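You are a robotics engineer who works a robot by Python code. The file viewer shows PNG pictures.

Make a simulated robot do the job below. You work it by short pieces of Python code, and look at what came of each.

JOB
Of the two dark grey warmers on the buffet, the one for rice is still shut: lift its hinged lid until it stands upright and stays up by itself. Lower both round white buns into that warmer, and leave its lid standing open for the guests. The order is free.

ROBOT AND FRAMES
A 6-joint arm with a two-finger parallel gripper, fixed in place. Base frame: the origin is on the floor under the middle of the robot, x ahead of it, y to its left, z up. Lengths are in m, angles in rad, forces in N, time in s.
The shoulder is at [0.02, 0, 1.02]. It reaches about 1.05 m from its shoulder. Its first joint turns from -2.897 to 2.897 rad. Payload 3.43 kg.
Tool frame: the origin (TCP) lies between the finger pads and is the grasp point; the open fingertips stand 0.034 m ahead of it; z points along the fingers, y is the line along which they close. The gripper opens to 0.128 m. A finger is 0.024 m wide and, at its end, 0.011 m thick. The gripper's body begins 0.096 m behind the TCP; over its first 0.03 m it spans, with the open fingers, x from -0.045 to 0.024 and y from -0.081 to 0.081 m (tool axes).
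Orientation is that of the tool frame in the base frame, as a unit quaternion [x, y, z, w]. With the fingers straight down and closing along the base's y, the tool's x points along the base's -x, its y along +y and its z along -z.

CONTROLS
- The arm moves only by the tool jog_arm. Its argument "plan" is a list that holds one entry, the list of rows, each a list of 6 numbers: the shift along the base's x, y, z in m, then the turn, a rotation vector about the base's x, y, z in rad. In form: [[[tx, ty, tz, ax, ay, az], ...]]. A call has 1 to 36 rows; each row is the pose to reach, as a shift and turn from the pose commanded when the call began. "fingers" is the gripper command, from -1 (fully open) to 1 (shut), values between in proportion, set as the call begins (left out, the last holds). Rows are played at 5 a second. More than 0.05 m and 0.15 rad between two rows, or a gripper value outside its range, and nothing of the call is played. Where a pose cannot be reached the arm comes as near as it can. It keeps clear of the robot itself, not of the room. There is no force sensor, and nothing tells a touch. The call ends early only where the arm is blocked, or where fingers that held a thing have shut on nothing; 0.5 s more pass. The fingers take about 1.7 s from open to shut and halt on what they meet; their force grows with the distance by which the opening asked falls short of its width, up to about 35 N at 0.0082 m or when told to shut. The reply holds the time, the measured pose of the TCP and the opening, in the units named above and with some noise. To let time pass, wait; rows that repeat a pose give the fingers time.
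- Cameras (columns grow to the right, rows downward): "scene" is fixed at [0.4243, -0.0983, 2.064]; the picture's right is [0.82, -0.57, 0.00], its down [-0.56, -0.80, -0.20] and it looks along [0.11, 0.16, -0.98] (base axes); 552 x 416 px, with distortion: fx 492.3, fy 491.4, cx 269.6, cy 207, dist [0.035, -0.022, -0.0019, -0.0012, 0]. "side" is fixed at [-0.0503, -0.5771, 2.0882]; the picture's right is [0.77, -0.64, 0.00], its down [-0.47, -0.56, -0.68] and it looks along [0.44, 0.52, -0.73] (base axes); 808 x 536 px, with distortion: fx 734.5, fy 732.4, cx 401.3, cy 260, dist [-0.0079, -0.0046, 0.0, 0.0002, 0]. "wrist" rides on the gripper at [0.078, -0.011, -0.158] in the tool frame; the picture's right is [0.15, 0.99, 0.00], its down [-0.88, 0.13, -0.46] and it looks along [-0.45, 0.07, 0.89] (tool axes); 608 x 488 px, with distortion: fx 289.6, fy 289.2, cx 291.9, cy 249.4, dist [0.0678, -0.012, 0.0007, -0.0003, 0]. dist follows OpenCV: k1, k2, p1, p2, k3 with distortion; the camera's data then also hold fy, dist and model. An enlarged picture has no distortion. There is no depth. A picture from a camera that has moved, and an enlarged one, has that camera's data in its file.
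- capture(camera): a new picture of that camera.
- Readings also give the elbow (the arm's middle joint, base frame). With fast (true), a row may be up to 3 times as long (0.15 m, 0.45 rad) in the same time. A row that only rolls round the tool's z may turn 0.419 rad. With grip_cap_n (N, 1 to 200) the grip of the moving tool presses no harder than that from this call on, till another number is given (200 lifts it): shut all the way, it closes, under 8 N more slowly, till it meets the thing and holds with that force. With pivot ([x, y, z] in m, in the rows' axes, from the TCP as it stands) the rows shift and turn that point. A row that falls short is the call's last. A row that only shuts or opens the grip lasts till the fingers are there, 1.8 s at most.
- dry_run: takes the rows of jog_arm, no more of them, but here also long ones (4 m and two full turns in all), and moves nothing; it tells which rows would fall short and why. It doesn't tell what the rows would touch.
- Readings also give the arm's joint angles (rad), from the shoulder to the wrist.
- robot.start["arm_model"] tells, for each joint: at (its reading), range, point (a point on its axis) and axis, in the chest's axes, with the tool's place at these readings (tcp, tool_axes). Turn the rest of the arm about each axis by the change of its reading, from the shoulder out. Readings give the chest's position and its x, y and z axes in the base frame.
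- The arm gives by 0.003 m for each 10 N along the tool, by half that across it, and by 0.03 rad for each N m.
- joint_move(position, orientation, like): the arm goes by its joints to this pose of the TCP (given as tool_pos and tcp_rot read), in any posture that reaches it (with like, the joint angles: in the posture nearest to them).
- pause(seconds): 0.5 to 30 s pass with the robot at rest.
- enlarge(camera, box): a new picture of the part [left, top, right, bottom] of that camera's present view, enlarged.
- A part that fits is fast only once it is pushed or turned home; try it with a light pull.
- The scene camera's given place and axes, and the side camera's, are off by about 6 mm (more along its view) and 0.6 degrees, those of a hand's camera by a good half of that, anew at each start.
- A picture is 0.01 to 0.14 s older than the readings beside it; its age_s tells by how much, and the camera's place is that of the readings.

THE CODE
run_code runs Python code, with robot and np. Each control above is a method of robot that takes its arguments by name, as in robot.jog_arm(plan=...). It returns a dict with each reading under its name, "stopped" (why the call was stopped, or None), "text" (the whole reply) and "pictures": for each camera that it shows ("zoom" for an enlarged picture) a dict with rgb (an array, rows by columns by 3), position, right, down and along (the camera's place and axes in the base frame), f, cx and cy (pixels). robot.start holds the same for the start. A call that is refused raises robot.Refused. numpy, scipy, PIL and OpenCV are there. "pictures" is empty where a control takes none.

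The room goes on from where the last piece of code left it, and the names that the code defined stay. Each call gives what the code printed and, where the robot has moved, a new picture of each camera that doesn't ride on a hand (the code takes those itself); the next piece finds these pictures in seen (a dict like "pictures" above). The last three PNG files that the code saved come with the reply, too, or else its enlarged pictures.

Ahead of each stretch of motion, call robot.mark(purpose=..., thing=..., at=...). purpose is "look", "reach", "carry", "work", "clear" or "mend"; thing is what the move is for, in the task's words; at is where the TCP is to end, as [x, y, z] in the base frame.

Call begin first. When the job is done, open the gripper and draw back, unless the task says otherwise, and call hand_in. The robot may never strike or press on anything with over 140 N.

Request:
begin()

```text
The code runs in /workdir/runs/start0.
time: 0.0
tool_pos: [0.3351, -0.0007, 1.2824]
tcp_rot: [0.0, 1.0, 0.001, 0.001]
grip_width: 0.1281
joint angles: [0.002, -0.276, 0.0, 1.644, 0.002, 1.773, -0.002]
elbow: [-0.049, 0.0005, 1.4133]
chest position: [-0.0001, 0.0007, 1.0172]
chest axes: [[1.0, 0.0, -0.0001], [0.0, 1.0, 0.0], [0.0001, 0.0, 1.0]]
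at 0 s; pictures: scene, side
```

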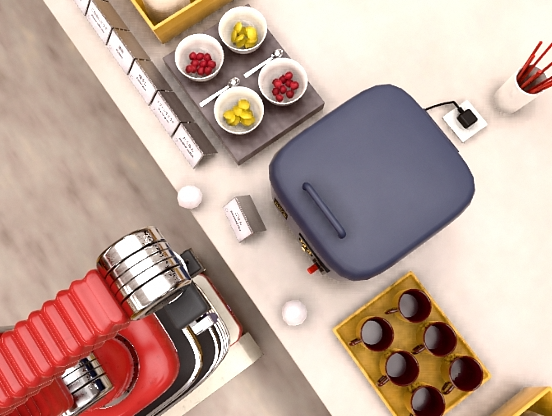

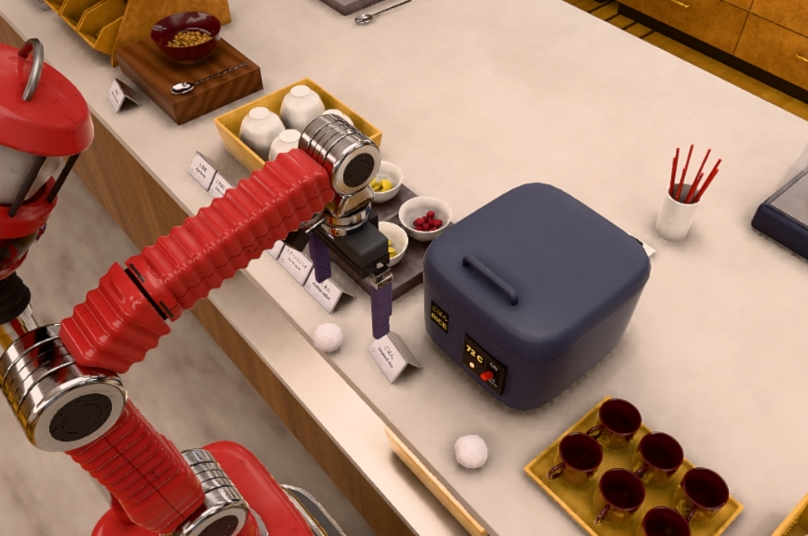

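```python
import json
s=robot.start
for k,v in s.items():
    if k!='pictures': print(k, v)
for c,p in s['pictures'].items():
    print(c,{k:(v if k!='rgb' else v.shape) for k,v in p.items()})
z1=robot.enlarge(camera='side',box=[400,160,680,430])
z2=robot.enlarge(camera='scene',box=[250,70,490,300])
w=robot.capture(camera='wrist')
print(w['text'])
from PIL import Image
Image.fromarray(z1['pictures']['zoom']['rgb']).save('z1.png')
Image.fromarray(z2['pictures']['zoom']['rgb']).save('z2.png')
Image.fromarray(w['pictures']['wrist']['rgb']).save('w.png')
print({k:(v if k!='rgb' else v.shape) for k,v in z1['pictures']['zoom'].items()})
```

```text
stopped None
text time: 0.0
tool_pos: [0.3351, -0.0007, 1.2824]
tcp_rot: [0.0, 1.0, 0.001, 0.001]
grip_width: 0.1281
joint angles: [0.002, -0.276, 0.0, 1.644, 0.002, 1.773, -0.002]
elbow: [-0.049, 0.0005, 1.4133]
chest position: [-0.0001, 0.0007, 1.0172]
chest axes: [[1.0, 0.0, -0.0001], [0.0, 1.0, 0.0], [0.0001, 0.0, 1.0]]
time 0.0
tool_pos [0.3351, -0.0007, 1.2824]
tcp_rot [0.0, 1.0, 0.001, 0.001]
grip_width 0.1281
joint angles [0.002, -0.276, 0.0, 1.644, 0.002, 1.773, -0.002]
elbow [-0.049, 0.0005, 1.4133]
chest position [-0.0001, 0.0007, 1.0172]
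chest axes [[1.0, 0.0, -0.0001], [0.0, 1.0, 0.0], [0.0001, 0.0, 1.0]]
arm_model {'at': [0.00244, -0.27611, 0.0, 1.64375, 0.00105, 1.7736, -0.00192], 'range': [[-2.86234, 2.86234], [-1.46608, 2.05949], [0.0, 0.0], [0.03491, 2.56563], [-2.86234, 2.86234], [-2.00713, 2.00713], [-3.00197, 3.00197]], 'point': [[0.0199, 0.0, -0.1735], [0.0199, 0.0, 0.0015], [-0.0127, 0.0001, 0.1165], [-0.0502, 0.0001, 0.3957], [0.0676, -0.0001, 0.4609], [0.335, -0.0008, 0.516], [0.3351, -0.0007, 0.446]], 'axis': [[0.0001, 0.0, -1.0], [0.0024, 1.0, 0.0], [0.0, 0.0, 0.0], [0.0024, 1.0, 0.0], [0.9794, -0.0023, 0.2019], [0.0022, 1.0, 0.0011], [0.0005, 0.0011, -1.0]], 'slides': [False, False, False, False, False, False, False], 'tcp': [0.3352, -0.0005, 0.265], 'tool_axes': [[-1.0, 0.0002, -0.0005], [0.0002, 1.0, 0.0011], [0.0005, 0.0011, -1.0]]}
scene {'position': array([ 0.4243, -0.0983,  2.064 ]), 'right': array([ 0.8194, -0.5733,  0.    ]), 'down': array([-0.5617, -0.8029, -0.1998]), 'along': array([ 0.1145,  0.1637, -0.9798]), 'f': 492.3, 'cx': 269.6, 'cy': 207.0, 'fy': 491.4, 'dist': array([ 0.035 , -0.022 , -0.0019, -0.0012,  0.    ]), 'model': 'radial', 'age_s': 0.021, 'rgb': (416, 552, 3)}
wrist {'position': array([ 0.2585, -0.0113,  1.4405]), 'right': array([-1.458e-01,  9.894e-01,  4.000e-04]), 'down': array([0.8804, 0.1296, 0.4562]), 'along': array([ 0.4513,  0.0669, -0.8899]), 'f': 289.6, 'cx': 291.9, 'cy': 249.4, 'fy': 289.2, 'dist': array([ 0.0678, -0.012 ,  0.0007, -0.0003,  0.    ]), 'model': 'radial', 'age_s': 0.036, 'rgb': (488, 608, 3)}
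side {'position': array([-0.0503, -0.5771,  2.0882]), 'right': array([ 0.7655, -0.6435,  0.    ]), 'down': array([-0.4726, -0.5623, -0.6786]), 'along': array([ 0.4366,  0.5194, -0.7345]), 'f': 734.5, 'cx': 401.3, 'cy': 260.0, 'fy': 732.4, 'dist': array([-0.0079, -0.0046,  0.    ,  0.0002,  0.    ]), 'model': 'radial', 'age_s': 0.03, 'rgb': (536, 808, 3)}
taken
{'position': array([-0.0503, -0.5771,  2.0882]), 'right': array([ 0.7655, -0.6435,  0.    ]), 'down': array([-0.4726, -0.5623, -0.6786]), 'along': array([ 0.4366,  0.5194, -0.7345]), 'f': 1459.0, 'cx': 128.0, 'cy': 199.3, 'age_s': 0.03, 'rgb': (539, 808, 3)}
at 0 s; pictures: z1.png, z2.png, w.png
```

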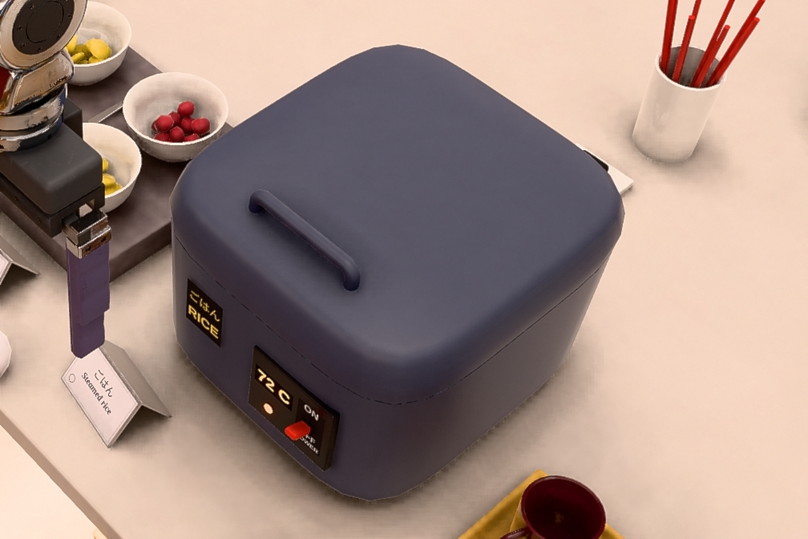

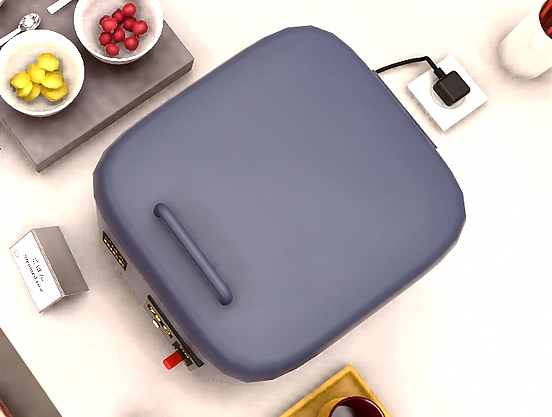

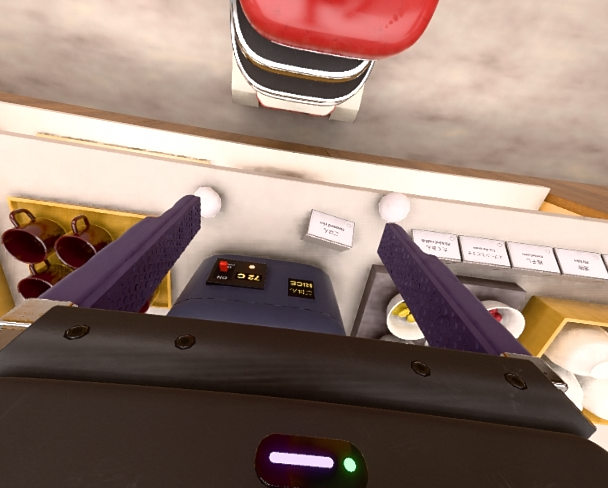

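```python
import cv2
from scipy.spatial.transform import Rotation as R
def ray(p,u,v):
    if 'dist' in p:
        K=np.array([[p['f'],0,p['cx']],[0,p.get('fy',p['f']),p['cy']],[0,0,1]])
        x,y=cv2.undistortPoints(np.array([[[u,v]]],float),K,np.array(p['dist']))[0,0]
    else:
        x,y=(u-p['cx'])/p['f'],(v-p['cy'])/p['f']
    d=np.array(p['right'])*x+np.array(p['down'])*y+np.array(p['along'])
    return np.array(p['position']),d/np.linalg.norm(d)
def tri(*obs):
    A=np.zeros((3,3));b=np.zeros(3);rs=[]
    for p,u,v in obs:
        o,d=ray(p,u,v);M=np.eye(3)-np.outer(d,d);A+=M;b+=M@o;rs.append((o,M))
    X=np.linalg.solve(A,b)
    return X,[float(np.linalg.norm(M@(X-o))) for o,M in rs]
def onz(p,u,v,z):
    o,d=ray(p,u,v);return o+d*(z-o[2])/d[2]
def proj(p,X):
    X=np.atleast_2d(X)-np.array(p['position'])
    c=np.stack([X@p['right'],X@p['down'],X@p['along']],1)
    if 'dist' in p:
        K=np.array([[p['f'],0,p['cx']],[0,p.get('fy',p['f']),p['cy']],[0,0,1]])
        return cv2.projectPoints(c,np.zeros(3),np.zeros(3),K,np.array(p['dist']))[0][:,0]
    return np.stack([c[:,0]/c[:,2]*p['f']+p['cx'],c[:,1]/c[:,2]*p['f']+p['cy']],1)
def zoom(cam,box,name=None):
    p=robot.enlarge(camera=cam,box=box)['pictures']['zoom']
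    if name: Image.fromarray(p['rgb']).save(name)
    return p
np.set_printoptions(precision=4,suppress=True)
Z1=z1['pictures']['zoom'];Z2=z2['pictures']['zoom'];W0=w['pictures']['wrist']
S0=s['pictures']['scene'];D0=s['pictures']['side']
A=zoom('side',[420,235,570,335],'a.png')
B=zoom('scene',[270,170,380,253],'b.png')
C=zoom('wrist',[170,160,420,360],'c.png')
```

```text
at 0 s; pictures: a.png, b.png, c.png
```

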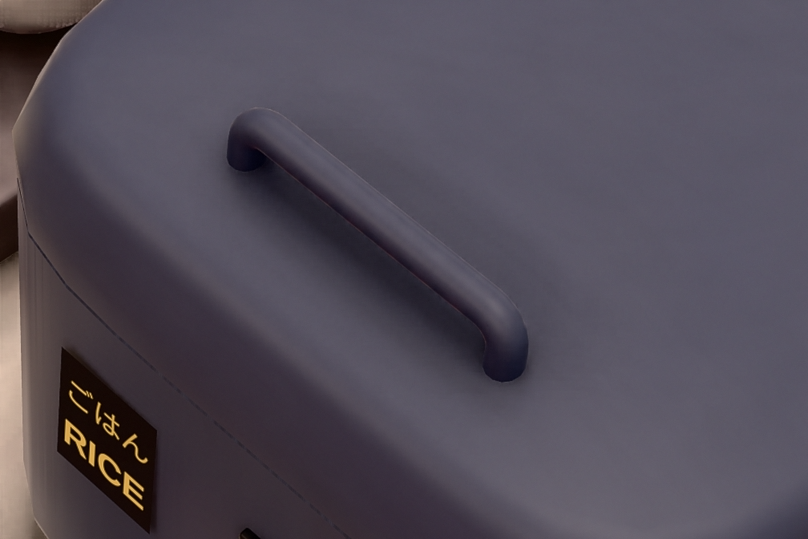

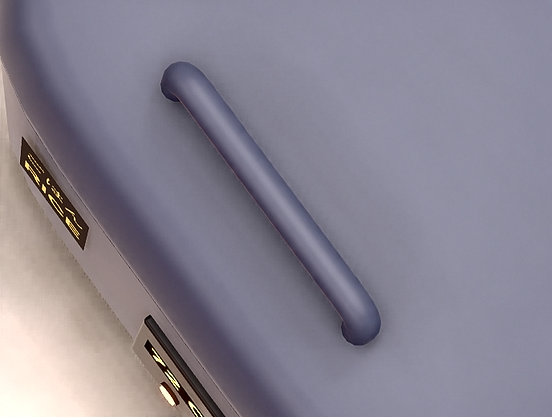

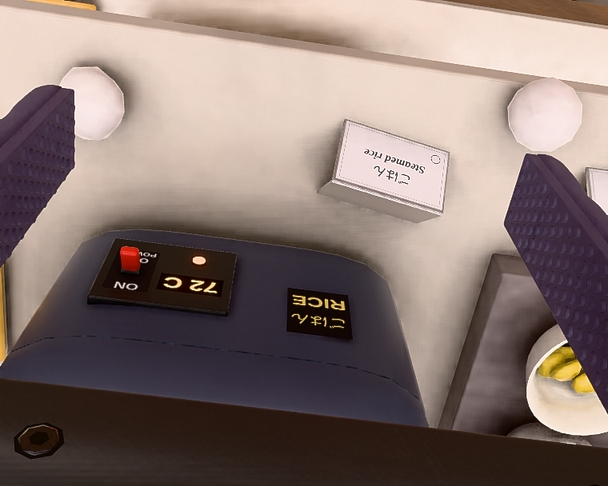

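```python
print('post L',tri((A,245,158),(B,176,86)))
print('post R',tri((A,504,366),(B,357,331)))
print('bend L',tri((A,256,124),(B,183,78)))
print('bend R',tri((A,504,318),(B,364,321)))
print('rice TL',tri((A,62,346),(B,23,137),(C,352,339)))
print('rice TR',tri((A,157,429),(B,89,227),(C,287,331)))
print('rice BR',tri((A,150,533),(B,84,250),(C,288,288)))
print('rice BL',tri((A,57,449),(B,21,162),(C,349,295)))
print('bun L',tri((S0,190,196),(D0,328,337),(W0,394,207)))
print('bun R',tri((S0,294,312),(D0,471,451),(C,92,103)))
E=zoom('side',[300,310,540,470],'a.png')
F=zoom('scene',[160,170,380,336],'b.png')
G=zoom('scene',[390,80,500,163],'c.png')
```

```text
post L (array([0.627 , 0.0536, 1.0824]), [0.006334718853690457, 0.006334718853690528])
post R (array([ 0.6271, -0.0698,  1.0838]), [0.006275000392525656, 0.006275000392525515])
bend L (array([0.6278, 0.0514, 1.1009]), [0.006789946503659774, 0.006789946503659766])
bend R (array([ 0.6262, -0.0683,  1.1076]), [0.005313214584845078, 0.005313214584844955])
rice TL (array([0.5741, 0.0822, 1.0011]), [0.005658411998784053, 0.009612118488378762, 0.004881928561125933])
rice TR (array([0.5743, 0.0324, 1.001 ]), [0.005707287536919149, 0.009748186151846295, 0.004822846016863316])
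rice BR (array([0.5749, 0.0327, 0.9397]), [0.005874118004051673, 0.010109956965830186, 0.005055148427810164])
rice BL (array([0.5755, 0.0842, 0.938 ]), [0.005765235604356851, 0.009744388912439431, 0.004751945690842723])
bun L (array([0.424 , 0.2347, 0.8502]), [0.01002337493627037, 0.006201180463955286, 0.003911815810096162])
bun R (array([ 0.4688, -0.151 ,  0.8585]), [0.010391939335133682, 0.005912037884521381, 0.0048128857887165385])
at 0 s; pictures: a.png, b.png, c.png
```

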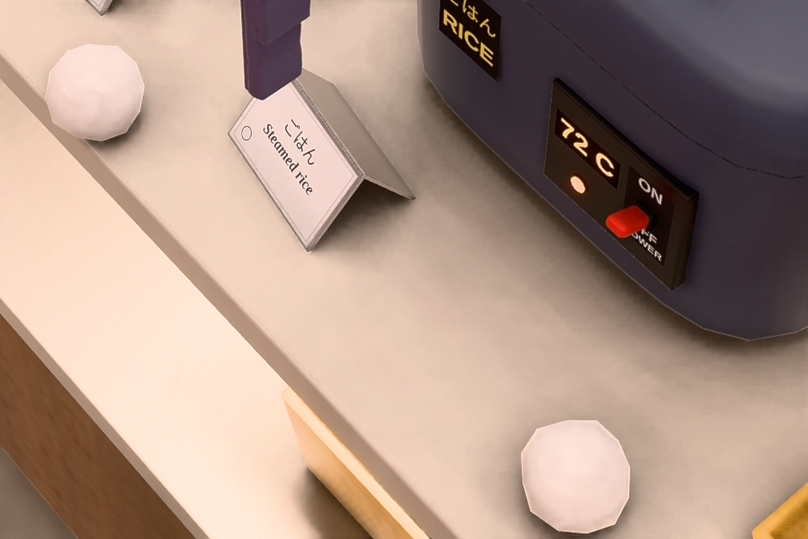

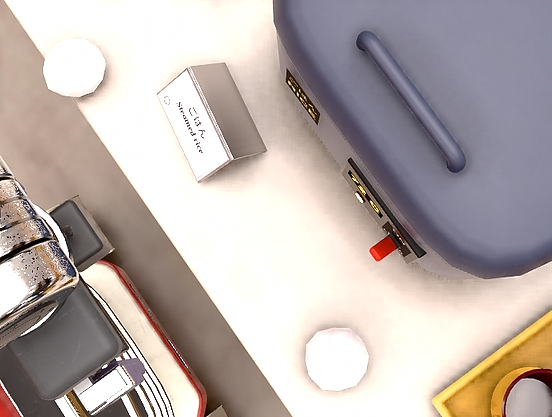

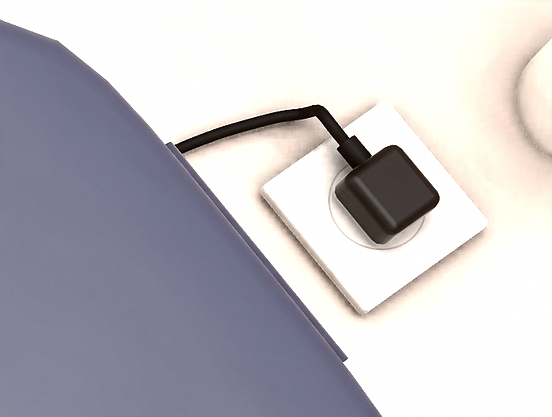

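```python
H=zoom('side',[270,220,450,340],'a.png')
I=zoom('scene',[130,80,270,185],'b.png')
J=zoom('wrist',[350,180,530,324],'c.png')
```

```text
at 0 s; pictures: a.png, b.png, c.png
```

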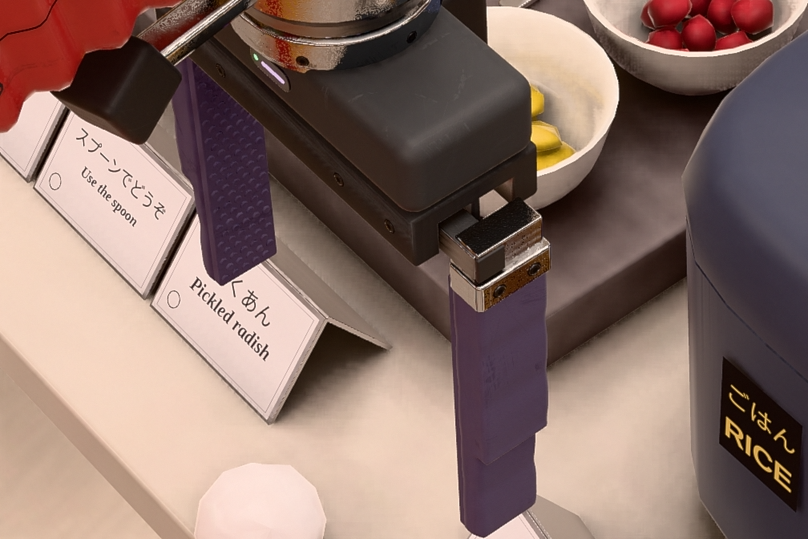

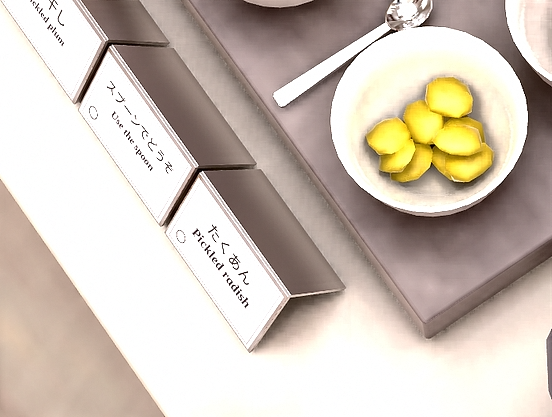

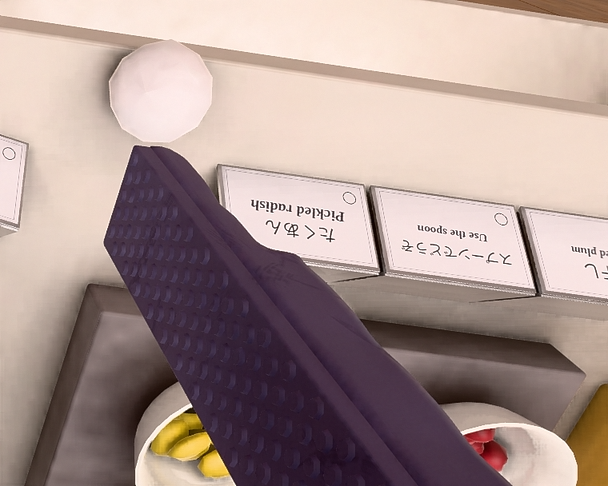

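```python
K_=zoom('side',[510,375,750,535],'a.png')
L=zoom('scene',[315,260,515,410],'b.png')
M=zoom('wrist',[0,160,230,344],'c.png')
```

```text
at 0 s; pictures: a.png, b.png, c.png
```

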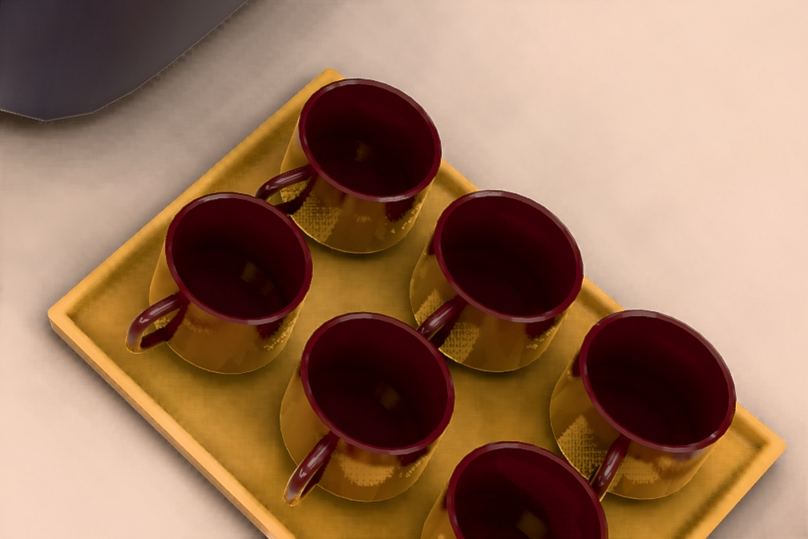

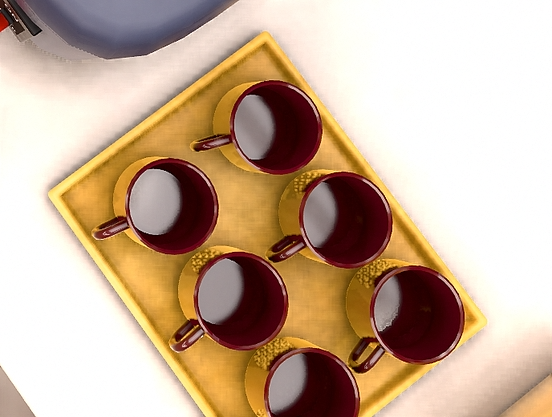

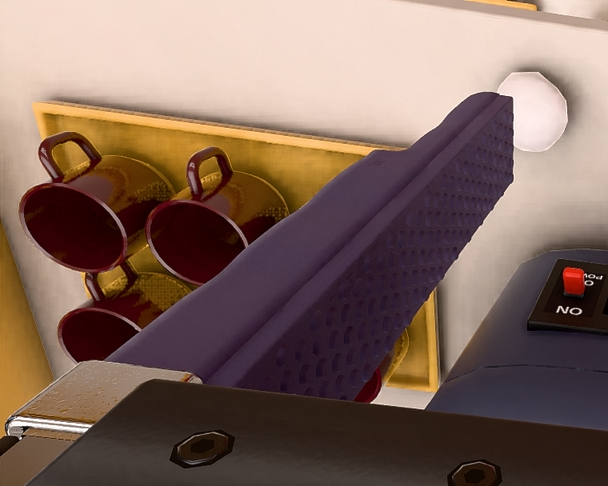

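```python
from scipy.optimize import least_squares
def camof(p):
    pos=np.array(p['position'])
    if np.linalg.norm(pos-S0['position'])<1e-3: return 0
    if np.linalg.norm(pos-D0['position'])<1e-3: return 1
    return 2
def corr(p,par):
    c=camof(p);t=par[6*c:6*c+3];r=par[6*c+3:6*c+6]
    M0=np.stack([p['right'],p['down'],p['along']],1)
    M1=M0@R.from_rotvec(r).as_matrix()
    q=dict(p);q['position']=np.array(p['position'])+M0@t
    q['right'],q['down'],q['along']=M1[:,0],M1[:,1],M1[:,2]
    return q
pts={
'postL':[(A,245,158),(B,176,86)],
'postR':[(A,504,366),(B,357,331)],
'rTL':[(A,62,346),(B,23,137),(C,352,339)],
'rTR':[(A,157,429),(B,89,227),(C,287,331)],
'rBR':[(A,150,533),(B,84,250),(C,288,288)],
'rBL':[(A,57,449),(B,21,162),(C,349,295)],
'bunL':[(E,95,92),(F,74,67),(J,161,91)],
'bunR':[(E,576,476),(F,337,359),(C,90,103)],
'cardO':[(E,246.5,133),(F,167,101),(C,435.5,159.5)],
'cardBR':[(E,308,250),(F,199,182),(C,345,120)],
'cardTop':[(E,364,177),(F,231,160),(C,333,178)],
'cardBack':[(E,414,198),(F,267,152),(C,319,191)],
'led':[(E,578,185),(F,359,198),(C,199,260.5)],
'radO':[(H,174,299),(I,181,237),(J,349,198)],
'spoonO':[(H,55,181),(I,93.5,112.5),(J,501,219)],
'radBR':[(H,269,423),(I,250,351),(J,219,165)],
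'radTop':[(H,327,320),(I,290,295)],
'radBack':[(H,390,347),(I,345,289)],
'trayFL':[(K_,48,313),(L,48,193)],
'trayBL':[(K_,330,68),(L,266,32),(M,438,391)],
'trayBR':[(K_,786,444),(L,486,321)],
'sockR':[(Z1,633,182),(G,488,221)],
}
T0=np.array([0.3352,-0.0005,1.2824]);R0=R.from_quat(s['tcp_rot'])
known=[(J,135,146,T0+R0.apply([0.012,0.064,0.034])),(J,104,241,T0+R0.apply([-0.012,0.064,0.034])),
(M,513,96,T0+R0.apply([0.012,-0.064,0.034])),(M,513,180,T0+R0.apply([-0.012,-0.064,0.034])),
(H,221,286,T0+R0.apply([0.012,0.064,0.034])),(H,276,251,T0+R0.apply([-0.012,0.064,0.034]))]
same_z=[('cardBR','radBR'),('cardBack','radBack'),('cardBR','cardBack'),('cardO','radO'),('radO','spoonO'),('trayFL','trayBL'),('trayBL','trayBR'),('postL','postR'),('rTL','rTR')]
def BA(pts,known,same_z):
    names=list(pts)
    x0=np.concatenate([np.zeros(18)]+[tri(*pts[n])[0] for n in names])
    def res(x,show=False):
        par=x[:18];P=dict(zip(names,x[18:].reshape(-1,3)));r=[]
        sig=np.array([.004,.004,.007,.007,.007,.007]*2+[.0023,.0023,.004,.004,.004,.004])
        r+=list(par/sig)
        for n in names:
            for p,u,v in pts[n]:
                e=(proj(corr(p,par),P[n])[0]-[u,v]);r+=list(e/1.2)
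                if show and np.linalg.norm(e)>2: print('res',n,camof(p),e)
        for p,u,v,X in known:
            e=(proj(corr(p,par),X)[0]-[u,v]);d=np.linalg.norm(X-p['position'])
            r+=list(e*d/p['f']/0.0015)
            if show: print('known',e*d/p['f'])
        for a,b in same_z: r.append((P[a][2]-P[b][2])/0.001)
        return np.array(r)
    sol=least_squares(res,x0,loss='soft_l1',x_scale=0.01)
    res(sol.x,True)
    cov=np.linalg.inv(sol.jac.T@sol.jac);sd=np.sqrt(np.diag(cov))
    P=dict(zip(names,sol.x[18:].reshape(-1,3)))
    for i,n in enumerate(names): print(n,P[n],sd[18+3*i:21+3*i])
    print(sol.x[:18].reshape(3,6))
    return sol.x[:18],P
par,P=BA(pts,known,same_z)
```

```text
known [-0.0003 -0.0009]
known [-0.0006  0.0006]
known [ 0.0003 -0.0007]
known [0.0001 0.    ]
known [-0.0002 -0.0002]
known [0.0005 0.    ]
postL [0.6207 0.0421 1.1002] [0.0026 0.0015 0.0029]
postR [ 0.621  -0.0789  1.1006] [0.0026 0.0014 0.0029]
rTL [0.5714 0.0761 1.0072] [0.0024 0.0015 0.0034]
rTR [0.5717 0.0268 1.007 ] [0.0024 0.0014 0.0034]
rBR [0.572  0.0268 0.9468] [0.0025 0.0015 0.0039]
rBL [0.5721 0.0773 0.9465] [0.0025 0.0016 0.0039]
bunL [0.4195 0.2215 0.869 ] [0.0021 0.0026 0.0051]
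bunR [ 0.4664 -0.1567  0.8675] [0.0023 0.0016 0.0046]
cardO [0.4758 0.1425 0.8597] [0.0023 0.002  0.0048]
cardBR [0.4557 0.0592 0.8479] [0.0021 0.0017 0.0047]
cardTop [0.4922 0.0523 0.8961] [0.0024 0.0016 0.0046]
cardBack [0.5277 0.0463 0.848 ] [0.0026 0.0017 0.0047]
led [ 0.5656 -0.0488  0.9316] [0.0026 0.0014 0.0042]
radO [0.4736 0.3678 0.8597] [0.0024 0.0033 0.0047]
spoonO [0.4733 0.4721 0.8597] [0.0026 0.004  0.0048]
radBR [0.468  0.2826 0.8479] [0.0023 0.0028 0.0047]
radTop [0.5071 0.2836 0.8937] [0.0025 0.0028 0.0047]
radBack [0.5415 0.282  0.8482] [0.0027 0.0028 0.0048]
trayFL [ 0.5181 -0.2399  0.861 ] [0.0026 0.0019 0.0049]
trayBL [ 0.7559 -0.2397  0.861 ] [0.004  0.0022 0.0049]
trayBR [ 0.7569 -0.5376  0.8607] [0.0044 0.0037 0.005 ]
sockR [ 1.1565 -0.0567  0.8495] [0.0075 0.0029 0.0072]
[[ 0.0025  0.0018  0.0004 -0.0074  0.0066  0.0033]
 [-0.0003 -0.0001 -0.      0.0022 -0.0011  0.0031]
 [-0.0007 -0.0015  0.0015  0.0004 -0.0015 -0.0028]]
at 0 s; pictures: none, as the robot has not moved
```

```python
cc=lambda p: corr(p,par)
def onplane(p,u,v,ax,val):
    o,d=ray(cc(p),u,v);return o+d*(val-o[ax])/d[ax]
print('seam front',[onplane(A,u,v,0,0.5725) for u,v in [(68,287),(160,372),(260,460),(345,533)]])
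print('seam front wrist',[onplane(C,u,v,0,0.5725) for u,v in [(100,338),(200,349),(340,367)]])
# handle bar: planes through the bar's axis
for (u,v) in [(300,155),(380,216),(460,282)]:
    print('bar side',onplane(A,u,v,0,0.6208))
for (u,v) in [(210,112),(273,199),(340,290)]:
    print('bar scene',onplane(B,u,v,0,0.6208),onplane(B,u,v,2,1.127))
for z in [1.02,1.03,1.04,1.05,1.06]:
    print('hinge',z,onplane(G,173,143,2,z),onplane(G,348,358,2,z))
for p,u,v,wpx in [(E,576,476,110),(F,337,359,64),(E,95,92,98),(F,74,67,62),(J,161,91,102)]:
    X=P['bunR'] if u>300 else P['bunL']
    q=cc(p);print('bun dia',wpx/q['f']*((X-q['position'])@q['along']))
print('bar dia',38/A['f']*((P['postR']-A['position'])@A['along']),35/B['f']*((P['postR']-B['position'])@B['along']))
N1=zoom('side',[570,200,690,280],'a.png')
N2=zoom('side',[490,250,730,410],'b.png')
N3=zoom('side',[658,150,808,280],'c.png')
```

```text
seam front [array([0.5725, 0.0758, 1.039 ]), array([0.5725, 0.0281, 1.0364]), array([ 0.5725, -0.0217,  1.0359]), array([ 0.5725, -0.0625,  1.0364])]
seam front wrist [array([ 0.5725, -0.1035,  1.0401]), array([ 0.5725, -0.0343,  1.039 ]), array([0.5725, 0.065 , 1.0402])]
bar side [0.6208 0.0176 1.1217]
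bar side [ 0.6208 -0.0198  1.1232]
bar side [ 0.6208 -0.0564  1.1225]
bar scene [0.6208 0.0227 1.1233] [0.62   0.0222 1.127 ]
bar scene [ 0.6208 -0.0191  1.1212] [ 0.6196 -0.0196  1.127 ]
bar scene [ 0.6208 -0.0627  1.1207] [ 0.6195 -0.063   1.127 ]
hinge 1.02 [0.962  0.0465 1.02  ] [ 0.9623 -0.0763  1.02  ]
hinge 1.03 [0.9568 0.0451 1.03  ] [ 0.9571 -0.0765  1.03  ]
hinge 1.04 [0.9517 0.0437 1.04  ] [ 0.952  -0.0768  1.04  ]
hinge 1.05 [0.9465 0.0423 1.05  ] [ 0.9468 -0.077   1.05  ]
hinge 1.06 [0.9414 0.0409 1.06  ] [ 0.9417 -0.0773  1.06  ]
bun dia 0.05983440513612796
bun dia 0.06054491939513426
bun dia 0.060296202799858624
bun dia 0.06123023339687662
bun dia 0.061720952099202274
bar dia 0.012308773508312935 0.01373323194660582
at 0 s; pictures: a.png, b.png, c.png
```

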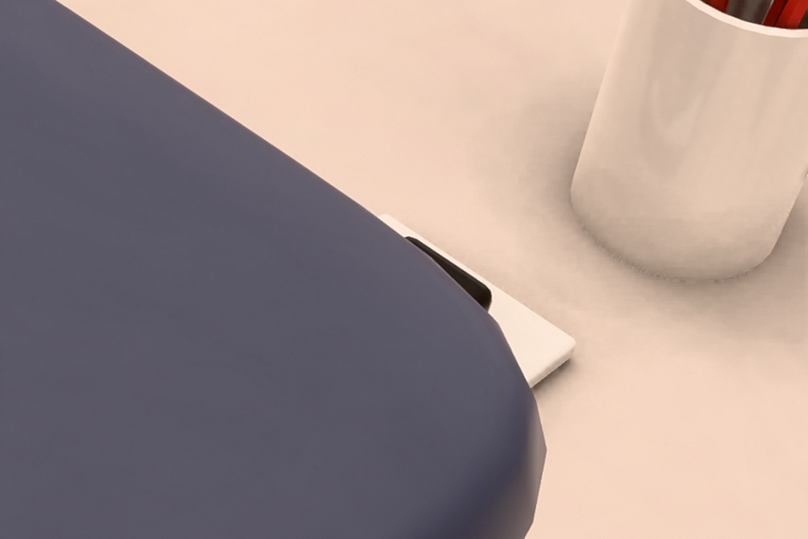

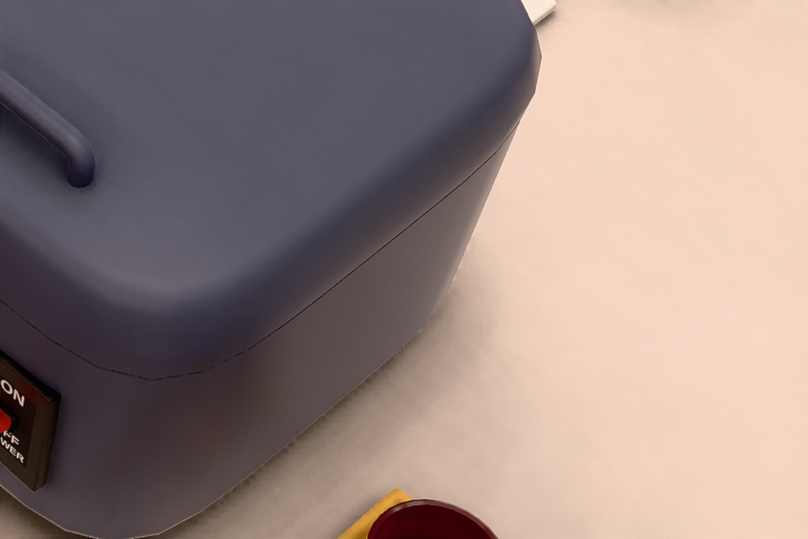

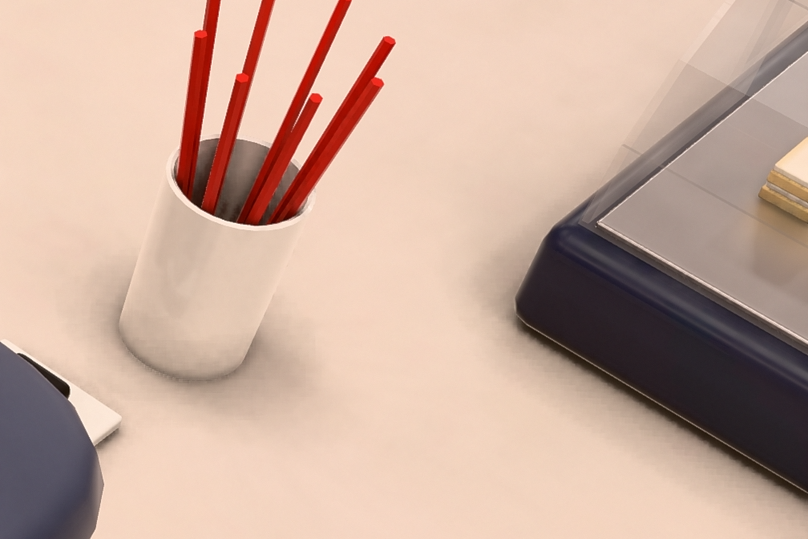

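```python
def tool_pt(p,u,v,xt):
    o,d=ray(cc(p),u,v);o=R0.inv().apply(o-T0);d=R0.inv().apply(d)
    return o+d*(xt-o[0])/d[0]
FA=zoom('wrist',[370,210,470,290],'a.png')
FB=zoom('side',[345,270,450,340],'b.png')
FC=zoom('side',[410,215,530,295],'c.png')
for uv in [(135,146),(150,146),(168,148),(182,156),(200,178),(222,208),(240,225),(262,246),(296,254),(312,271),(345,301),(380,346),(425,386),(470,447)]:
    print(uv,tool_pt(J,*uv,0.012))
print('panel',[onplane(E,u,v,0,0.566) for u,v in [(553,82),(693,200),(675,290),(543,172)]])
print('side seam',[onplane(N2,u,v,2,1.038) for u,v in [(0,303),(40,334),(70,356),(110,371),(152,379),(200,372),(243,352),(300,312),(400,233),(490,157),(519,122)]])
print('body bottom',[onplane(N2,u,v,2,0.847) for u,v in [(66,531),(160,533),(300,436),(420,330)]])
```

```text
(135, 146) [0.012  0.0636 0.0316]
(150, 146) [0.012  0.0672 0.0329]
(168, 148) [0.012  0.0712 0.0333]
(182, 156) [0.012  0.0729 0.0296]
(200, 178) [0.012  0.0727 0.0184]
(222, 208) [0.012  0.0719 0.0047]
(240, 225) [ 0.012   0.0727 -0.002 ]
(262, 246) [ 0.012   0.0735 -0.0097]
(296, 254) [ 0.012   0.0788 -0.011 ]
(312, 271) [ 0.012   0.0789 -0.0168]
(345, 301) [ 0.012  0.08  -0.026]
(380, 346) [ 0.012   0.0788 -0.0387]
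(425, 386) [ 0.012   0.0802 -0.0481]
(470, 447) [ 0.012   0.0785 -0.061 ]
panel [array([ 0.566 , -0.0219,  0.9997]), array([ 0.566 , -0.1285,  1.0048]), array([ 0.566 , -0.1272,  0.916 ]), array([ 0.566 , -0.0211,  0.9132])]
side seam [array([ 0.5697, -0.0797,  1.038 ]), array([ 0.5714, -0.1074,  1.038 ]), array([ 0.5733, -0.1274,  1.038 ]), array([ 0.5823, -0.1473,  1.038 ]), array([ 0.5951, -0.1647,  1.038 ]), array([ 0.6172, -0.1777,  1.038 ]), array([ 0.6437, -0.1836,  1.038 ]), array([ 0.686 , -0.1858,  1.038 ]), array([ 0.7678, -0.1861,  1.038 ]), array([ 0.8484, -0.184 ,  1.038 ]), array([ 0.8816, -0.1786,  1.038 ])]
body bottom [array([ 0.596 , -0.1303,  0.847 ]), array([ 0.6366, -0.1663,  0.847 ]), array([ 0.7495, -0.1749,  0.847 ]), array([ 0.8659, -0.1717,  0.847 ])]
at 0 s; pictures: a.png, b.png, c.png
```

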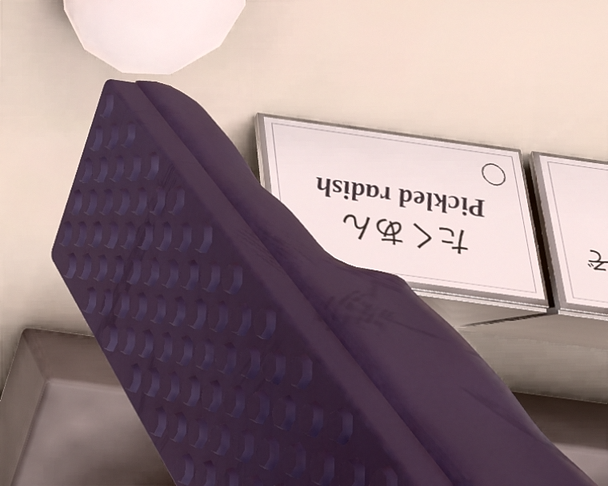

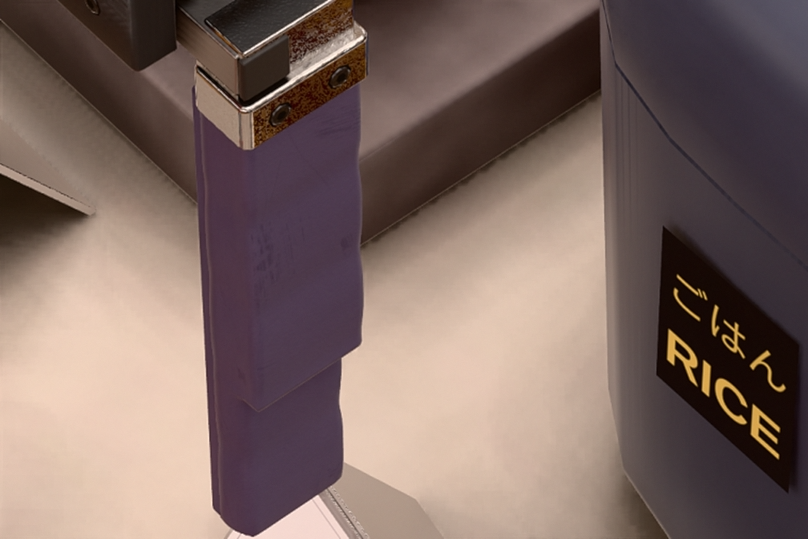

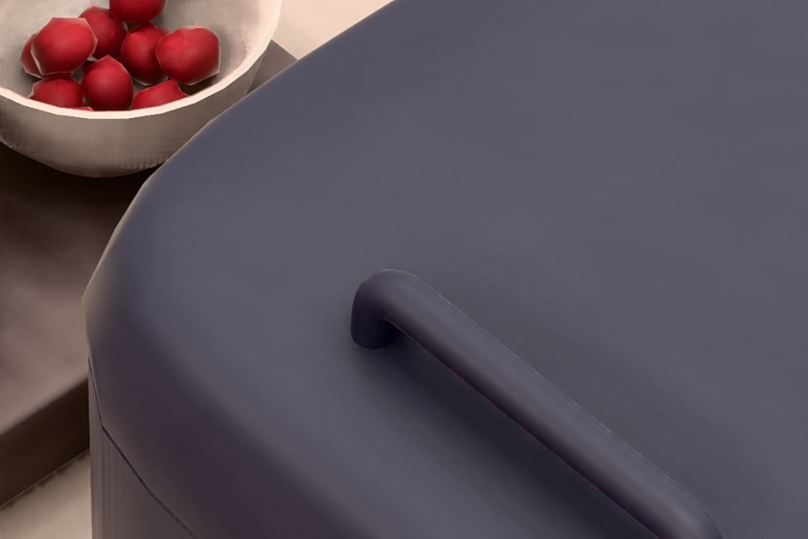

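```python
Rdown=R.from_matrix(np.array([[-1,0,0],[0,1,0],[0,0,-1.]]))
def ori(phi,roll=90,yaw=0):
    # phi: pitch of the fingers below the horizontal; roll about the fingers; yaw about base z (degrees)
    return R.from_euler('z',yaw,degrees=True)*R.from_euler('y',phi-90,degrees=True)*Rdown*R.from_euler('z',roll,degrees=True)
print(ori(29).as_matrix())
cmd={'p':np.array(s['tool_pos']),'r':Rdown}
def rows_of(poses):
    return [list(map(float,np.r_[p-cmd['p'],(r*cmd['r'].inv()).as_rotvec()])) for p,r in poses]
def go(poses,**kw):
    global last
    rows=rows_of(poses)
    last=robot.jog_arm(plan=[rows],**kw)
    print(last['text'])
    if last['stopped'] is None:
        cmd['p'],cmd['r']=np.array(poses[-1][0]),poses[-1][1]
        print('err',np.array(last['tool_pos'])-cmd['p'],(R.from_quat(last['tcp_rot'])*cmd['r'].inv()).as_rotvec())
    else: print('STOPPED',last['stopped'])
    return last
def steps(poses):
    ps=[(cmd['p'],cmd['r'])]+list(poses)
    return max(np.linalg.norm(b[0]-a[0]) for a,b in zip(ps,ps[1:])),max((b[1]*a[1].inv()).magnitude() for a,b in zip(ps,ps[1:]))
def dry(poses):
    r=robot.dry_run(plan=[rows_of(poses)]);print(r['text']);return r
ease=lambda t: t*t*(3-2*t)
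Y0=0.0
def from_upper(ux,uz,phi,w=0.128):
    r=ori(phi);return np.array([ux,Y0,uz])-r.apply([0,w/2,0.034]),r
pre=from_upper(0.597,1.112,29)
print(pre[0])
n=21
app=[]
for i in range(1,n+1):
    t=ease(i/n)
    p=cmd['p']+(pre[0]-cmd['p'])*t
    app.append((p,ori(90+(29-90)*t,90*t)))
print(steps(app))
r=dry(app)
r=dry([pre,from_upper(0.65,1.165,41),from_upper(0.74,1.28,38),(np.array([0.75,0,1.33]),ori(20)),(np.array([0.85,0,1.36]),ori(0)),(np.array([0.96,0,1.34]),ori(-5))])
```

```text
[[-0.      0.4848  0.8746]
 [ 1.      0.      0.    ]
 [-0.      0.8746 -0.4848]]
[ 0.5362 -0.      1.0725]
(np.float64(0.020749087089695434), 0.13541800739356535)
every row is in reach
would fall short: row 1, 2, 3 (row 1: the arm can't take that pose from this posture; short by 0.02 m and 0.122 rad; another posture of the arm reaches the last pose)
at 0 s; pictures: scene, side
```

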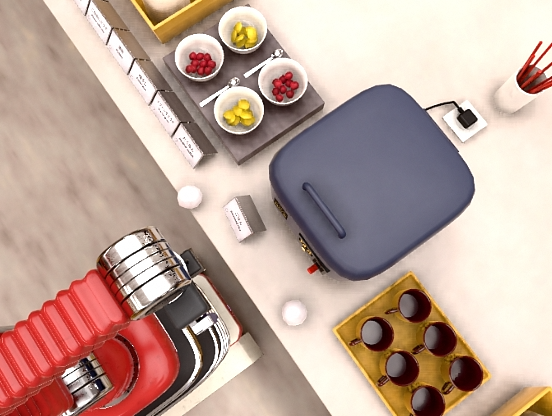

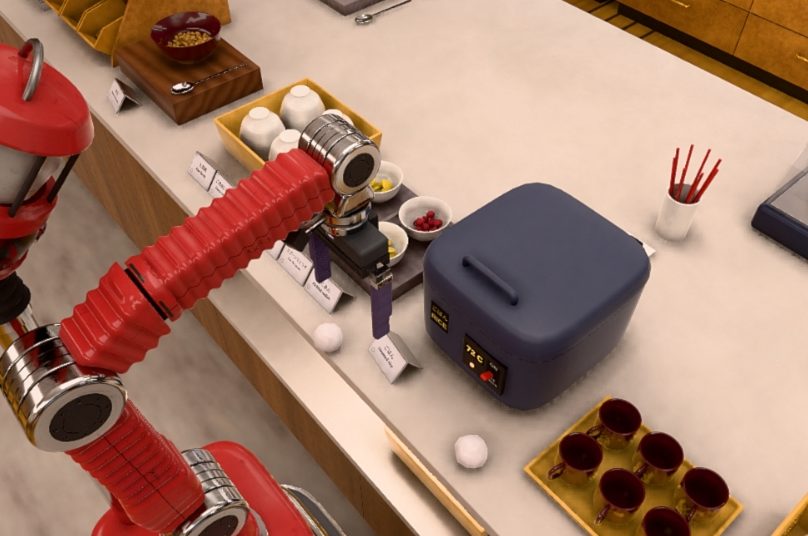

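```python
r=dry(app+[from_upper(0.624,1.102,29),from_upper(0.65,1.165,41),from_upper(0.74,1.28,38),(np.array([0.75,0,1.33]),ori(20)),(np.array([0.85,0,1.36]),ori(0)),(np.array([0.96,0,1.34]),ori(-5))])
for p,r_ in app[8:]:
    print(p+r_.apply([0,0.064,0.034]),p+r_.apply([0,-0.064,0.034]),'wrist',p+r_.apply([0,0,-0.251]))
```

```text
every row is in reach
[0.462  0.0517 1.1838] [ 0.3942 -0.0526  1.1536] wrist [ 0.3121 -0.0004  1.4291]
[0.4822 0.0473 1.1752] [ 0.4071 -0.0481  1.1348] wrist [ 0.3094 -0.0004  1.4059]
[0.5014 0.0423 1.1671] [ 0.421  -0.043   1.1156] wrist [ 0.3073 -0.0003  1.3812]
[0.5192 0.0368 1.1593] [ 0.4359 -0.0374  1.0966] wrist [ 0.306  -0.0003  1.3556]
[0.5353 0.031  1.1519] [ 0.4513 -0.0315  1.0783] wrist [ 0.3056 -0.0002  1.3296]
[0.5496 0.0252 1.1446] [ 0.4668 -0.0255  1.0613] wrist [ 0.306  -0.0002  1.3038]
[0.562  0.0195 1.1377] [ 0.4819 -0.0197  1.0459] wrist [ 0.3072 -0.0001  1.2791]
[0.5725 0.0142 1.1311] [ 0.4962 -0.0144  1.0324] wrist [ 0.3089 -0.0001  1.2561]
[0.5812 0.0095 1.125 ] [ 0.5089 -0.0096  1.0211] wrist [ 0.311  -0.0001  1.2357]
[0.588  0.0055 1.1198] [ 0.5197 -0.0056  1.0121] wrist [ 0.3131 -0.      1.2185]
[0.5929 0.0025 1.1156] [ 0.5279 -0.0026  1.0055] wrist [ 0.315  -0.      1.2055]
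[0.5959 0.0007 1.113 ] [ 0.5331 -0.0007  1.0014] wrist [ 0.3162 -0.      1.1971]
[ 0.597 -0.     1.112] [ 0.5349 -0.      1.    ] wrist [ 0.3167 -0.      1.1942]
at 0 s; pictures: scene, side
```

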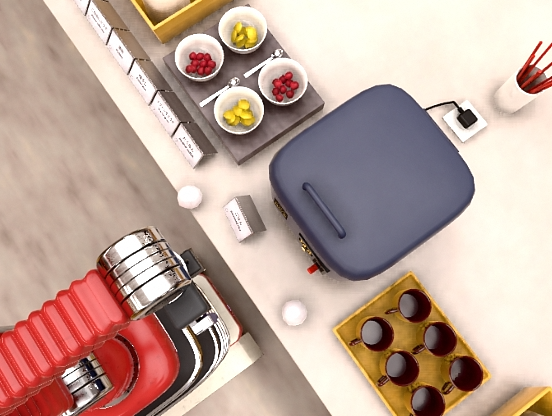

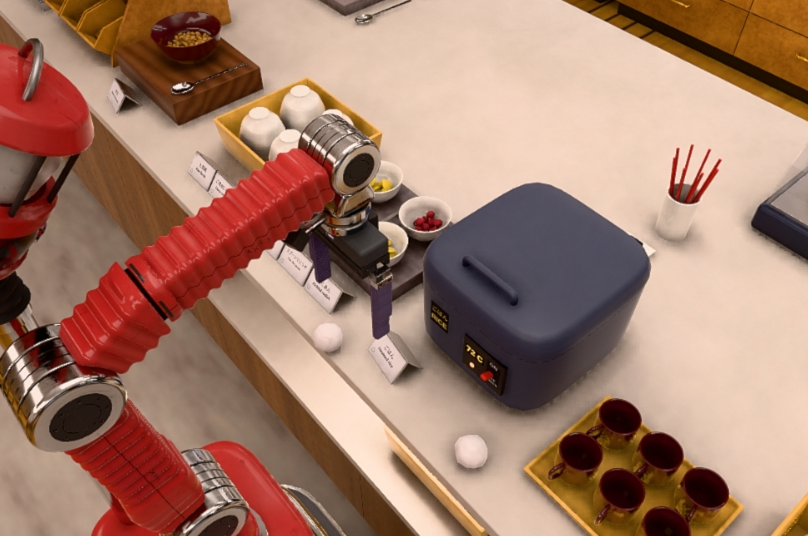

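```python
robot.mark(purpose='reach',thing='lid of the rice warmer',at=[float(x) for x in from_upper(0.624,1.102,29)[0]])
r=go(app)
W1=robot.capture(camera='wrist')['pictures']['wrist']
Image.fromarray(W1['rgb']).save('a.png')
st1=dict(r)
print(proj(cc(W1),np.array([P['postL'],P['postR'],P['rTL'],P['rTR'],P['led']])))
W1z=zoom('wrist',[310,130,490,330],'b.png')
D1z=zoom('side',[420,235,570,335],'c.png')
```

```text
time: 4.7
tool_pos: [0.5371, 0.0001, 1.0721]
tcp_rot: [0.612, 0.608, 0.36, 0.357]
grip_width: 0.1281
joint angles: [0.0, -0.199, 0.0, 2.452, -0.009, -0.176, 1.585]
elbow: [-0.0211, -0.0017, 1.4177]
joints allow a turn about the tool's z of: [1.396, -4.538]
chest position: [-0.0, 0.0007, 1.0172]
chest axes: [[1.0, 0.0, -0.0002], [0.0, 1.0, 0.0], [0.0002, 0.0, 1.0]]
err [ 0.0009  0.0001 -0.0004] [ 0.0065  0.002  -0.0027]
[[388.7435 173.1621]
 [350.4981 304.5206]
 [248.4017  97.3078]
 [243.9549 172.9282]
 [169.4752 235.3634]]
at 5 s; pictures: scene, side, a.png, b.png, c.png
```

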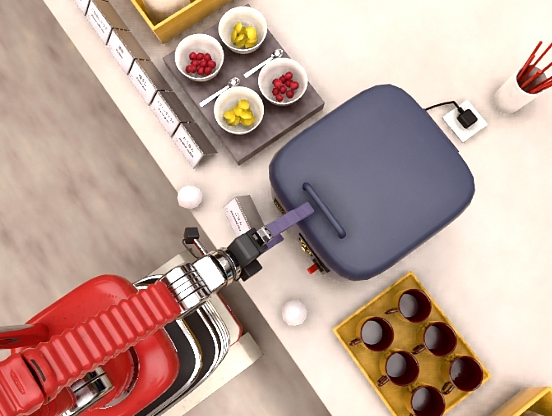

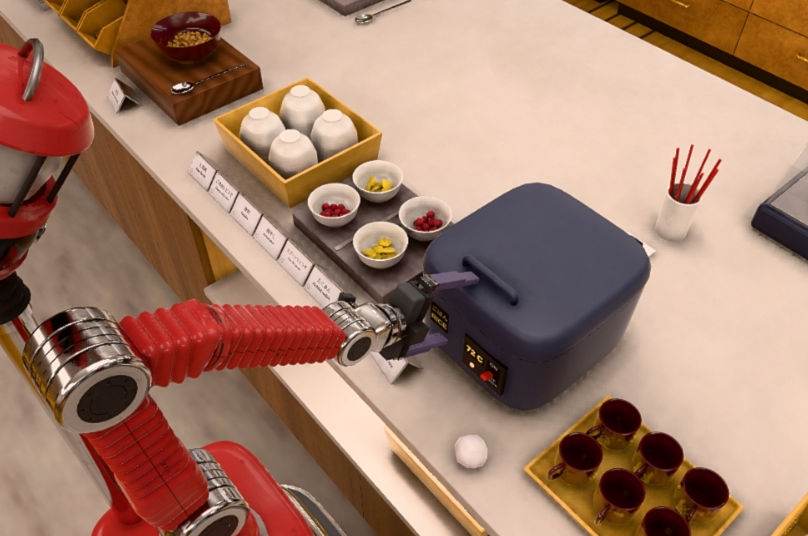

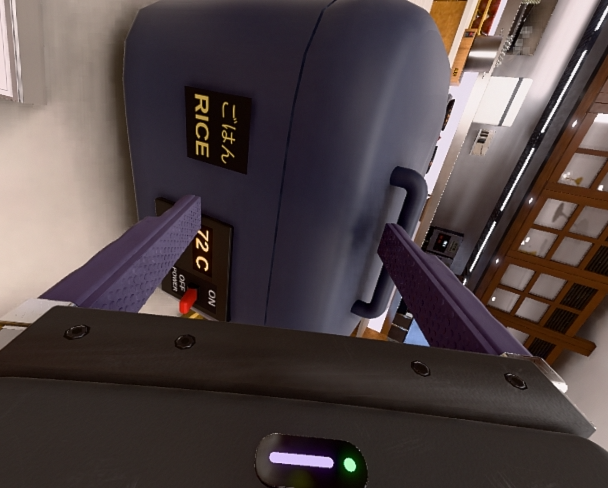

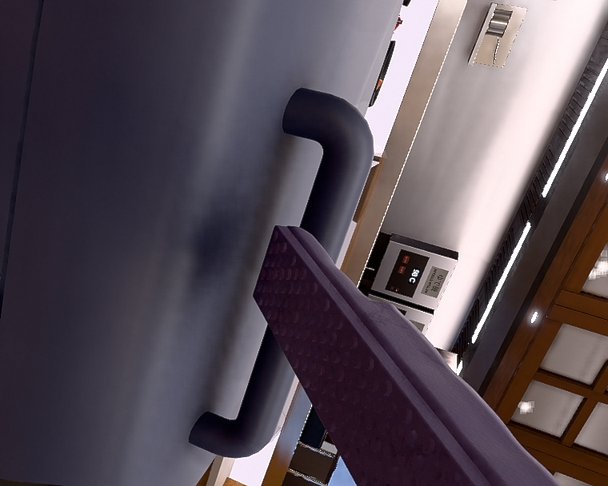

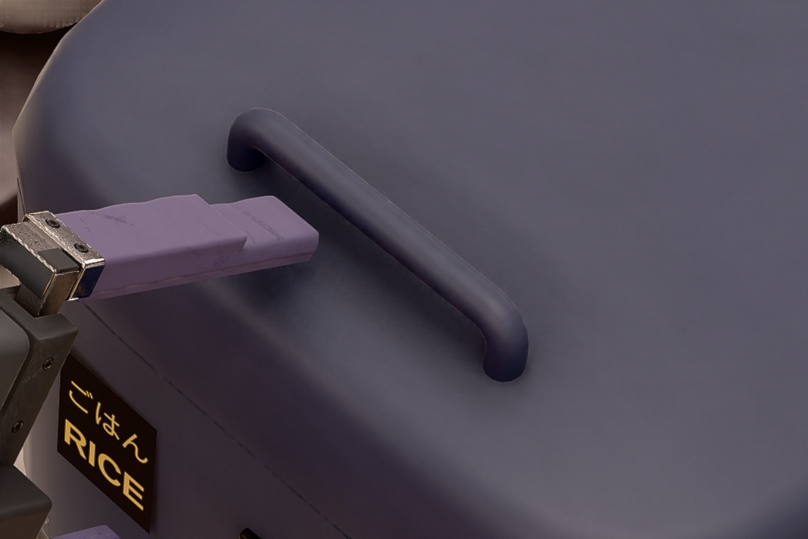

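```python
def save(p,name,g=0.6):
    Image.fromarray((255*(p['rgb']/255.)**g).astype(np.uint8)).save(name)
W1a=zoom('wrist',[170,75,300,180]);save(W1a,'a.png')
S1z=zoom('scene',[260,175,360,250],'b.png')
W1b=zoom('wrist',[355,155,465,243]);save(W1b,'c.png')
```

```text
at 5 s; pictures: a.png, b.png, c.png
```

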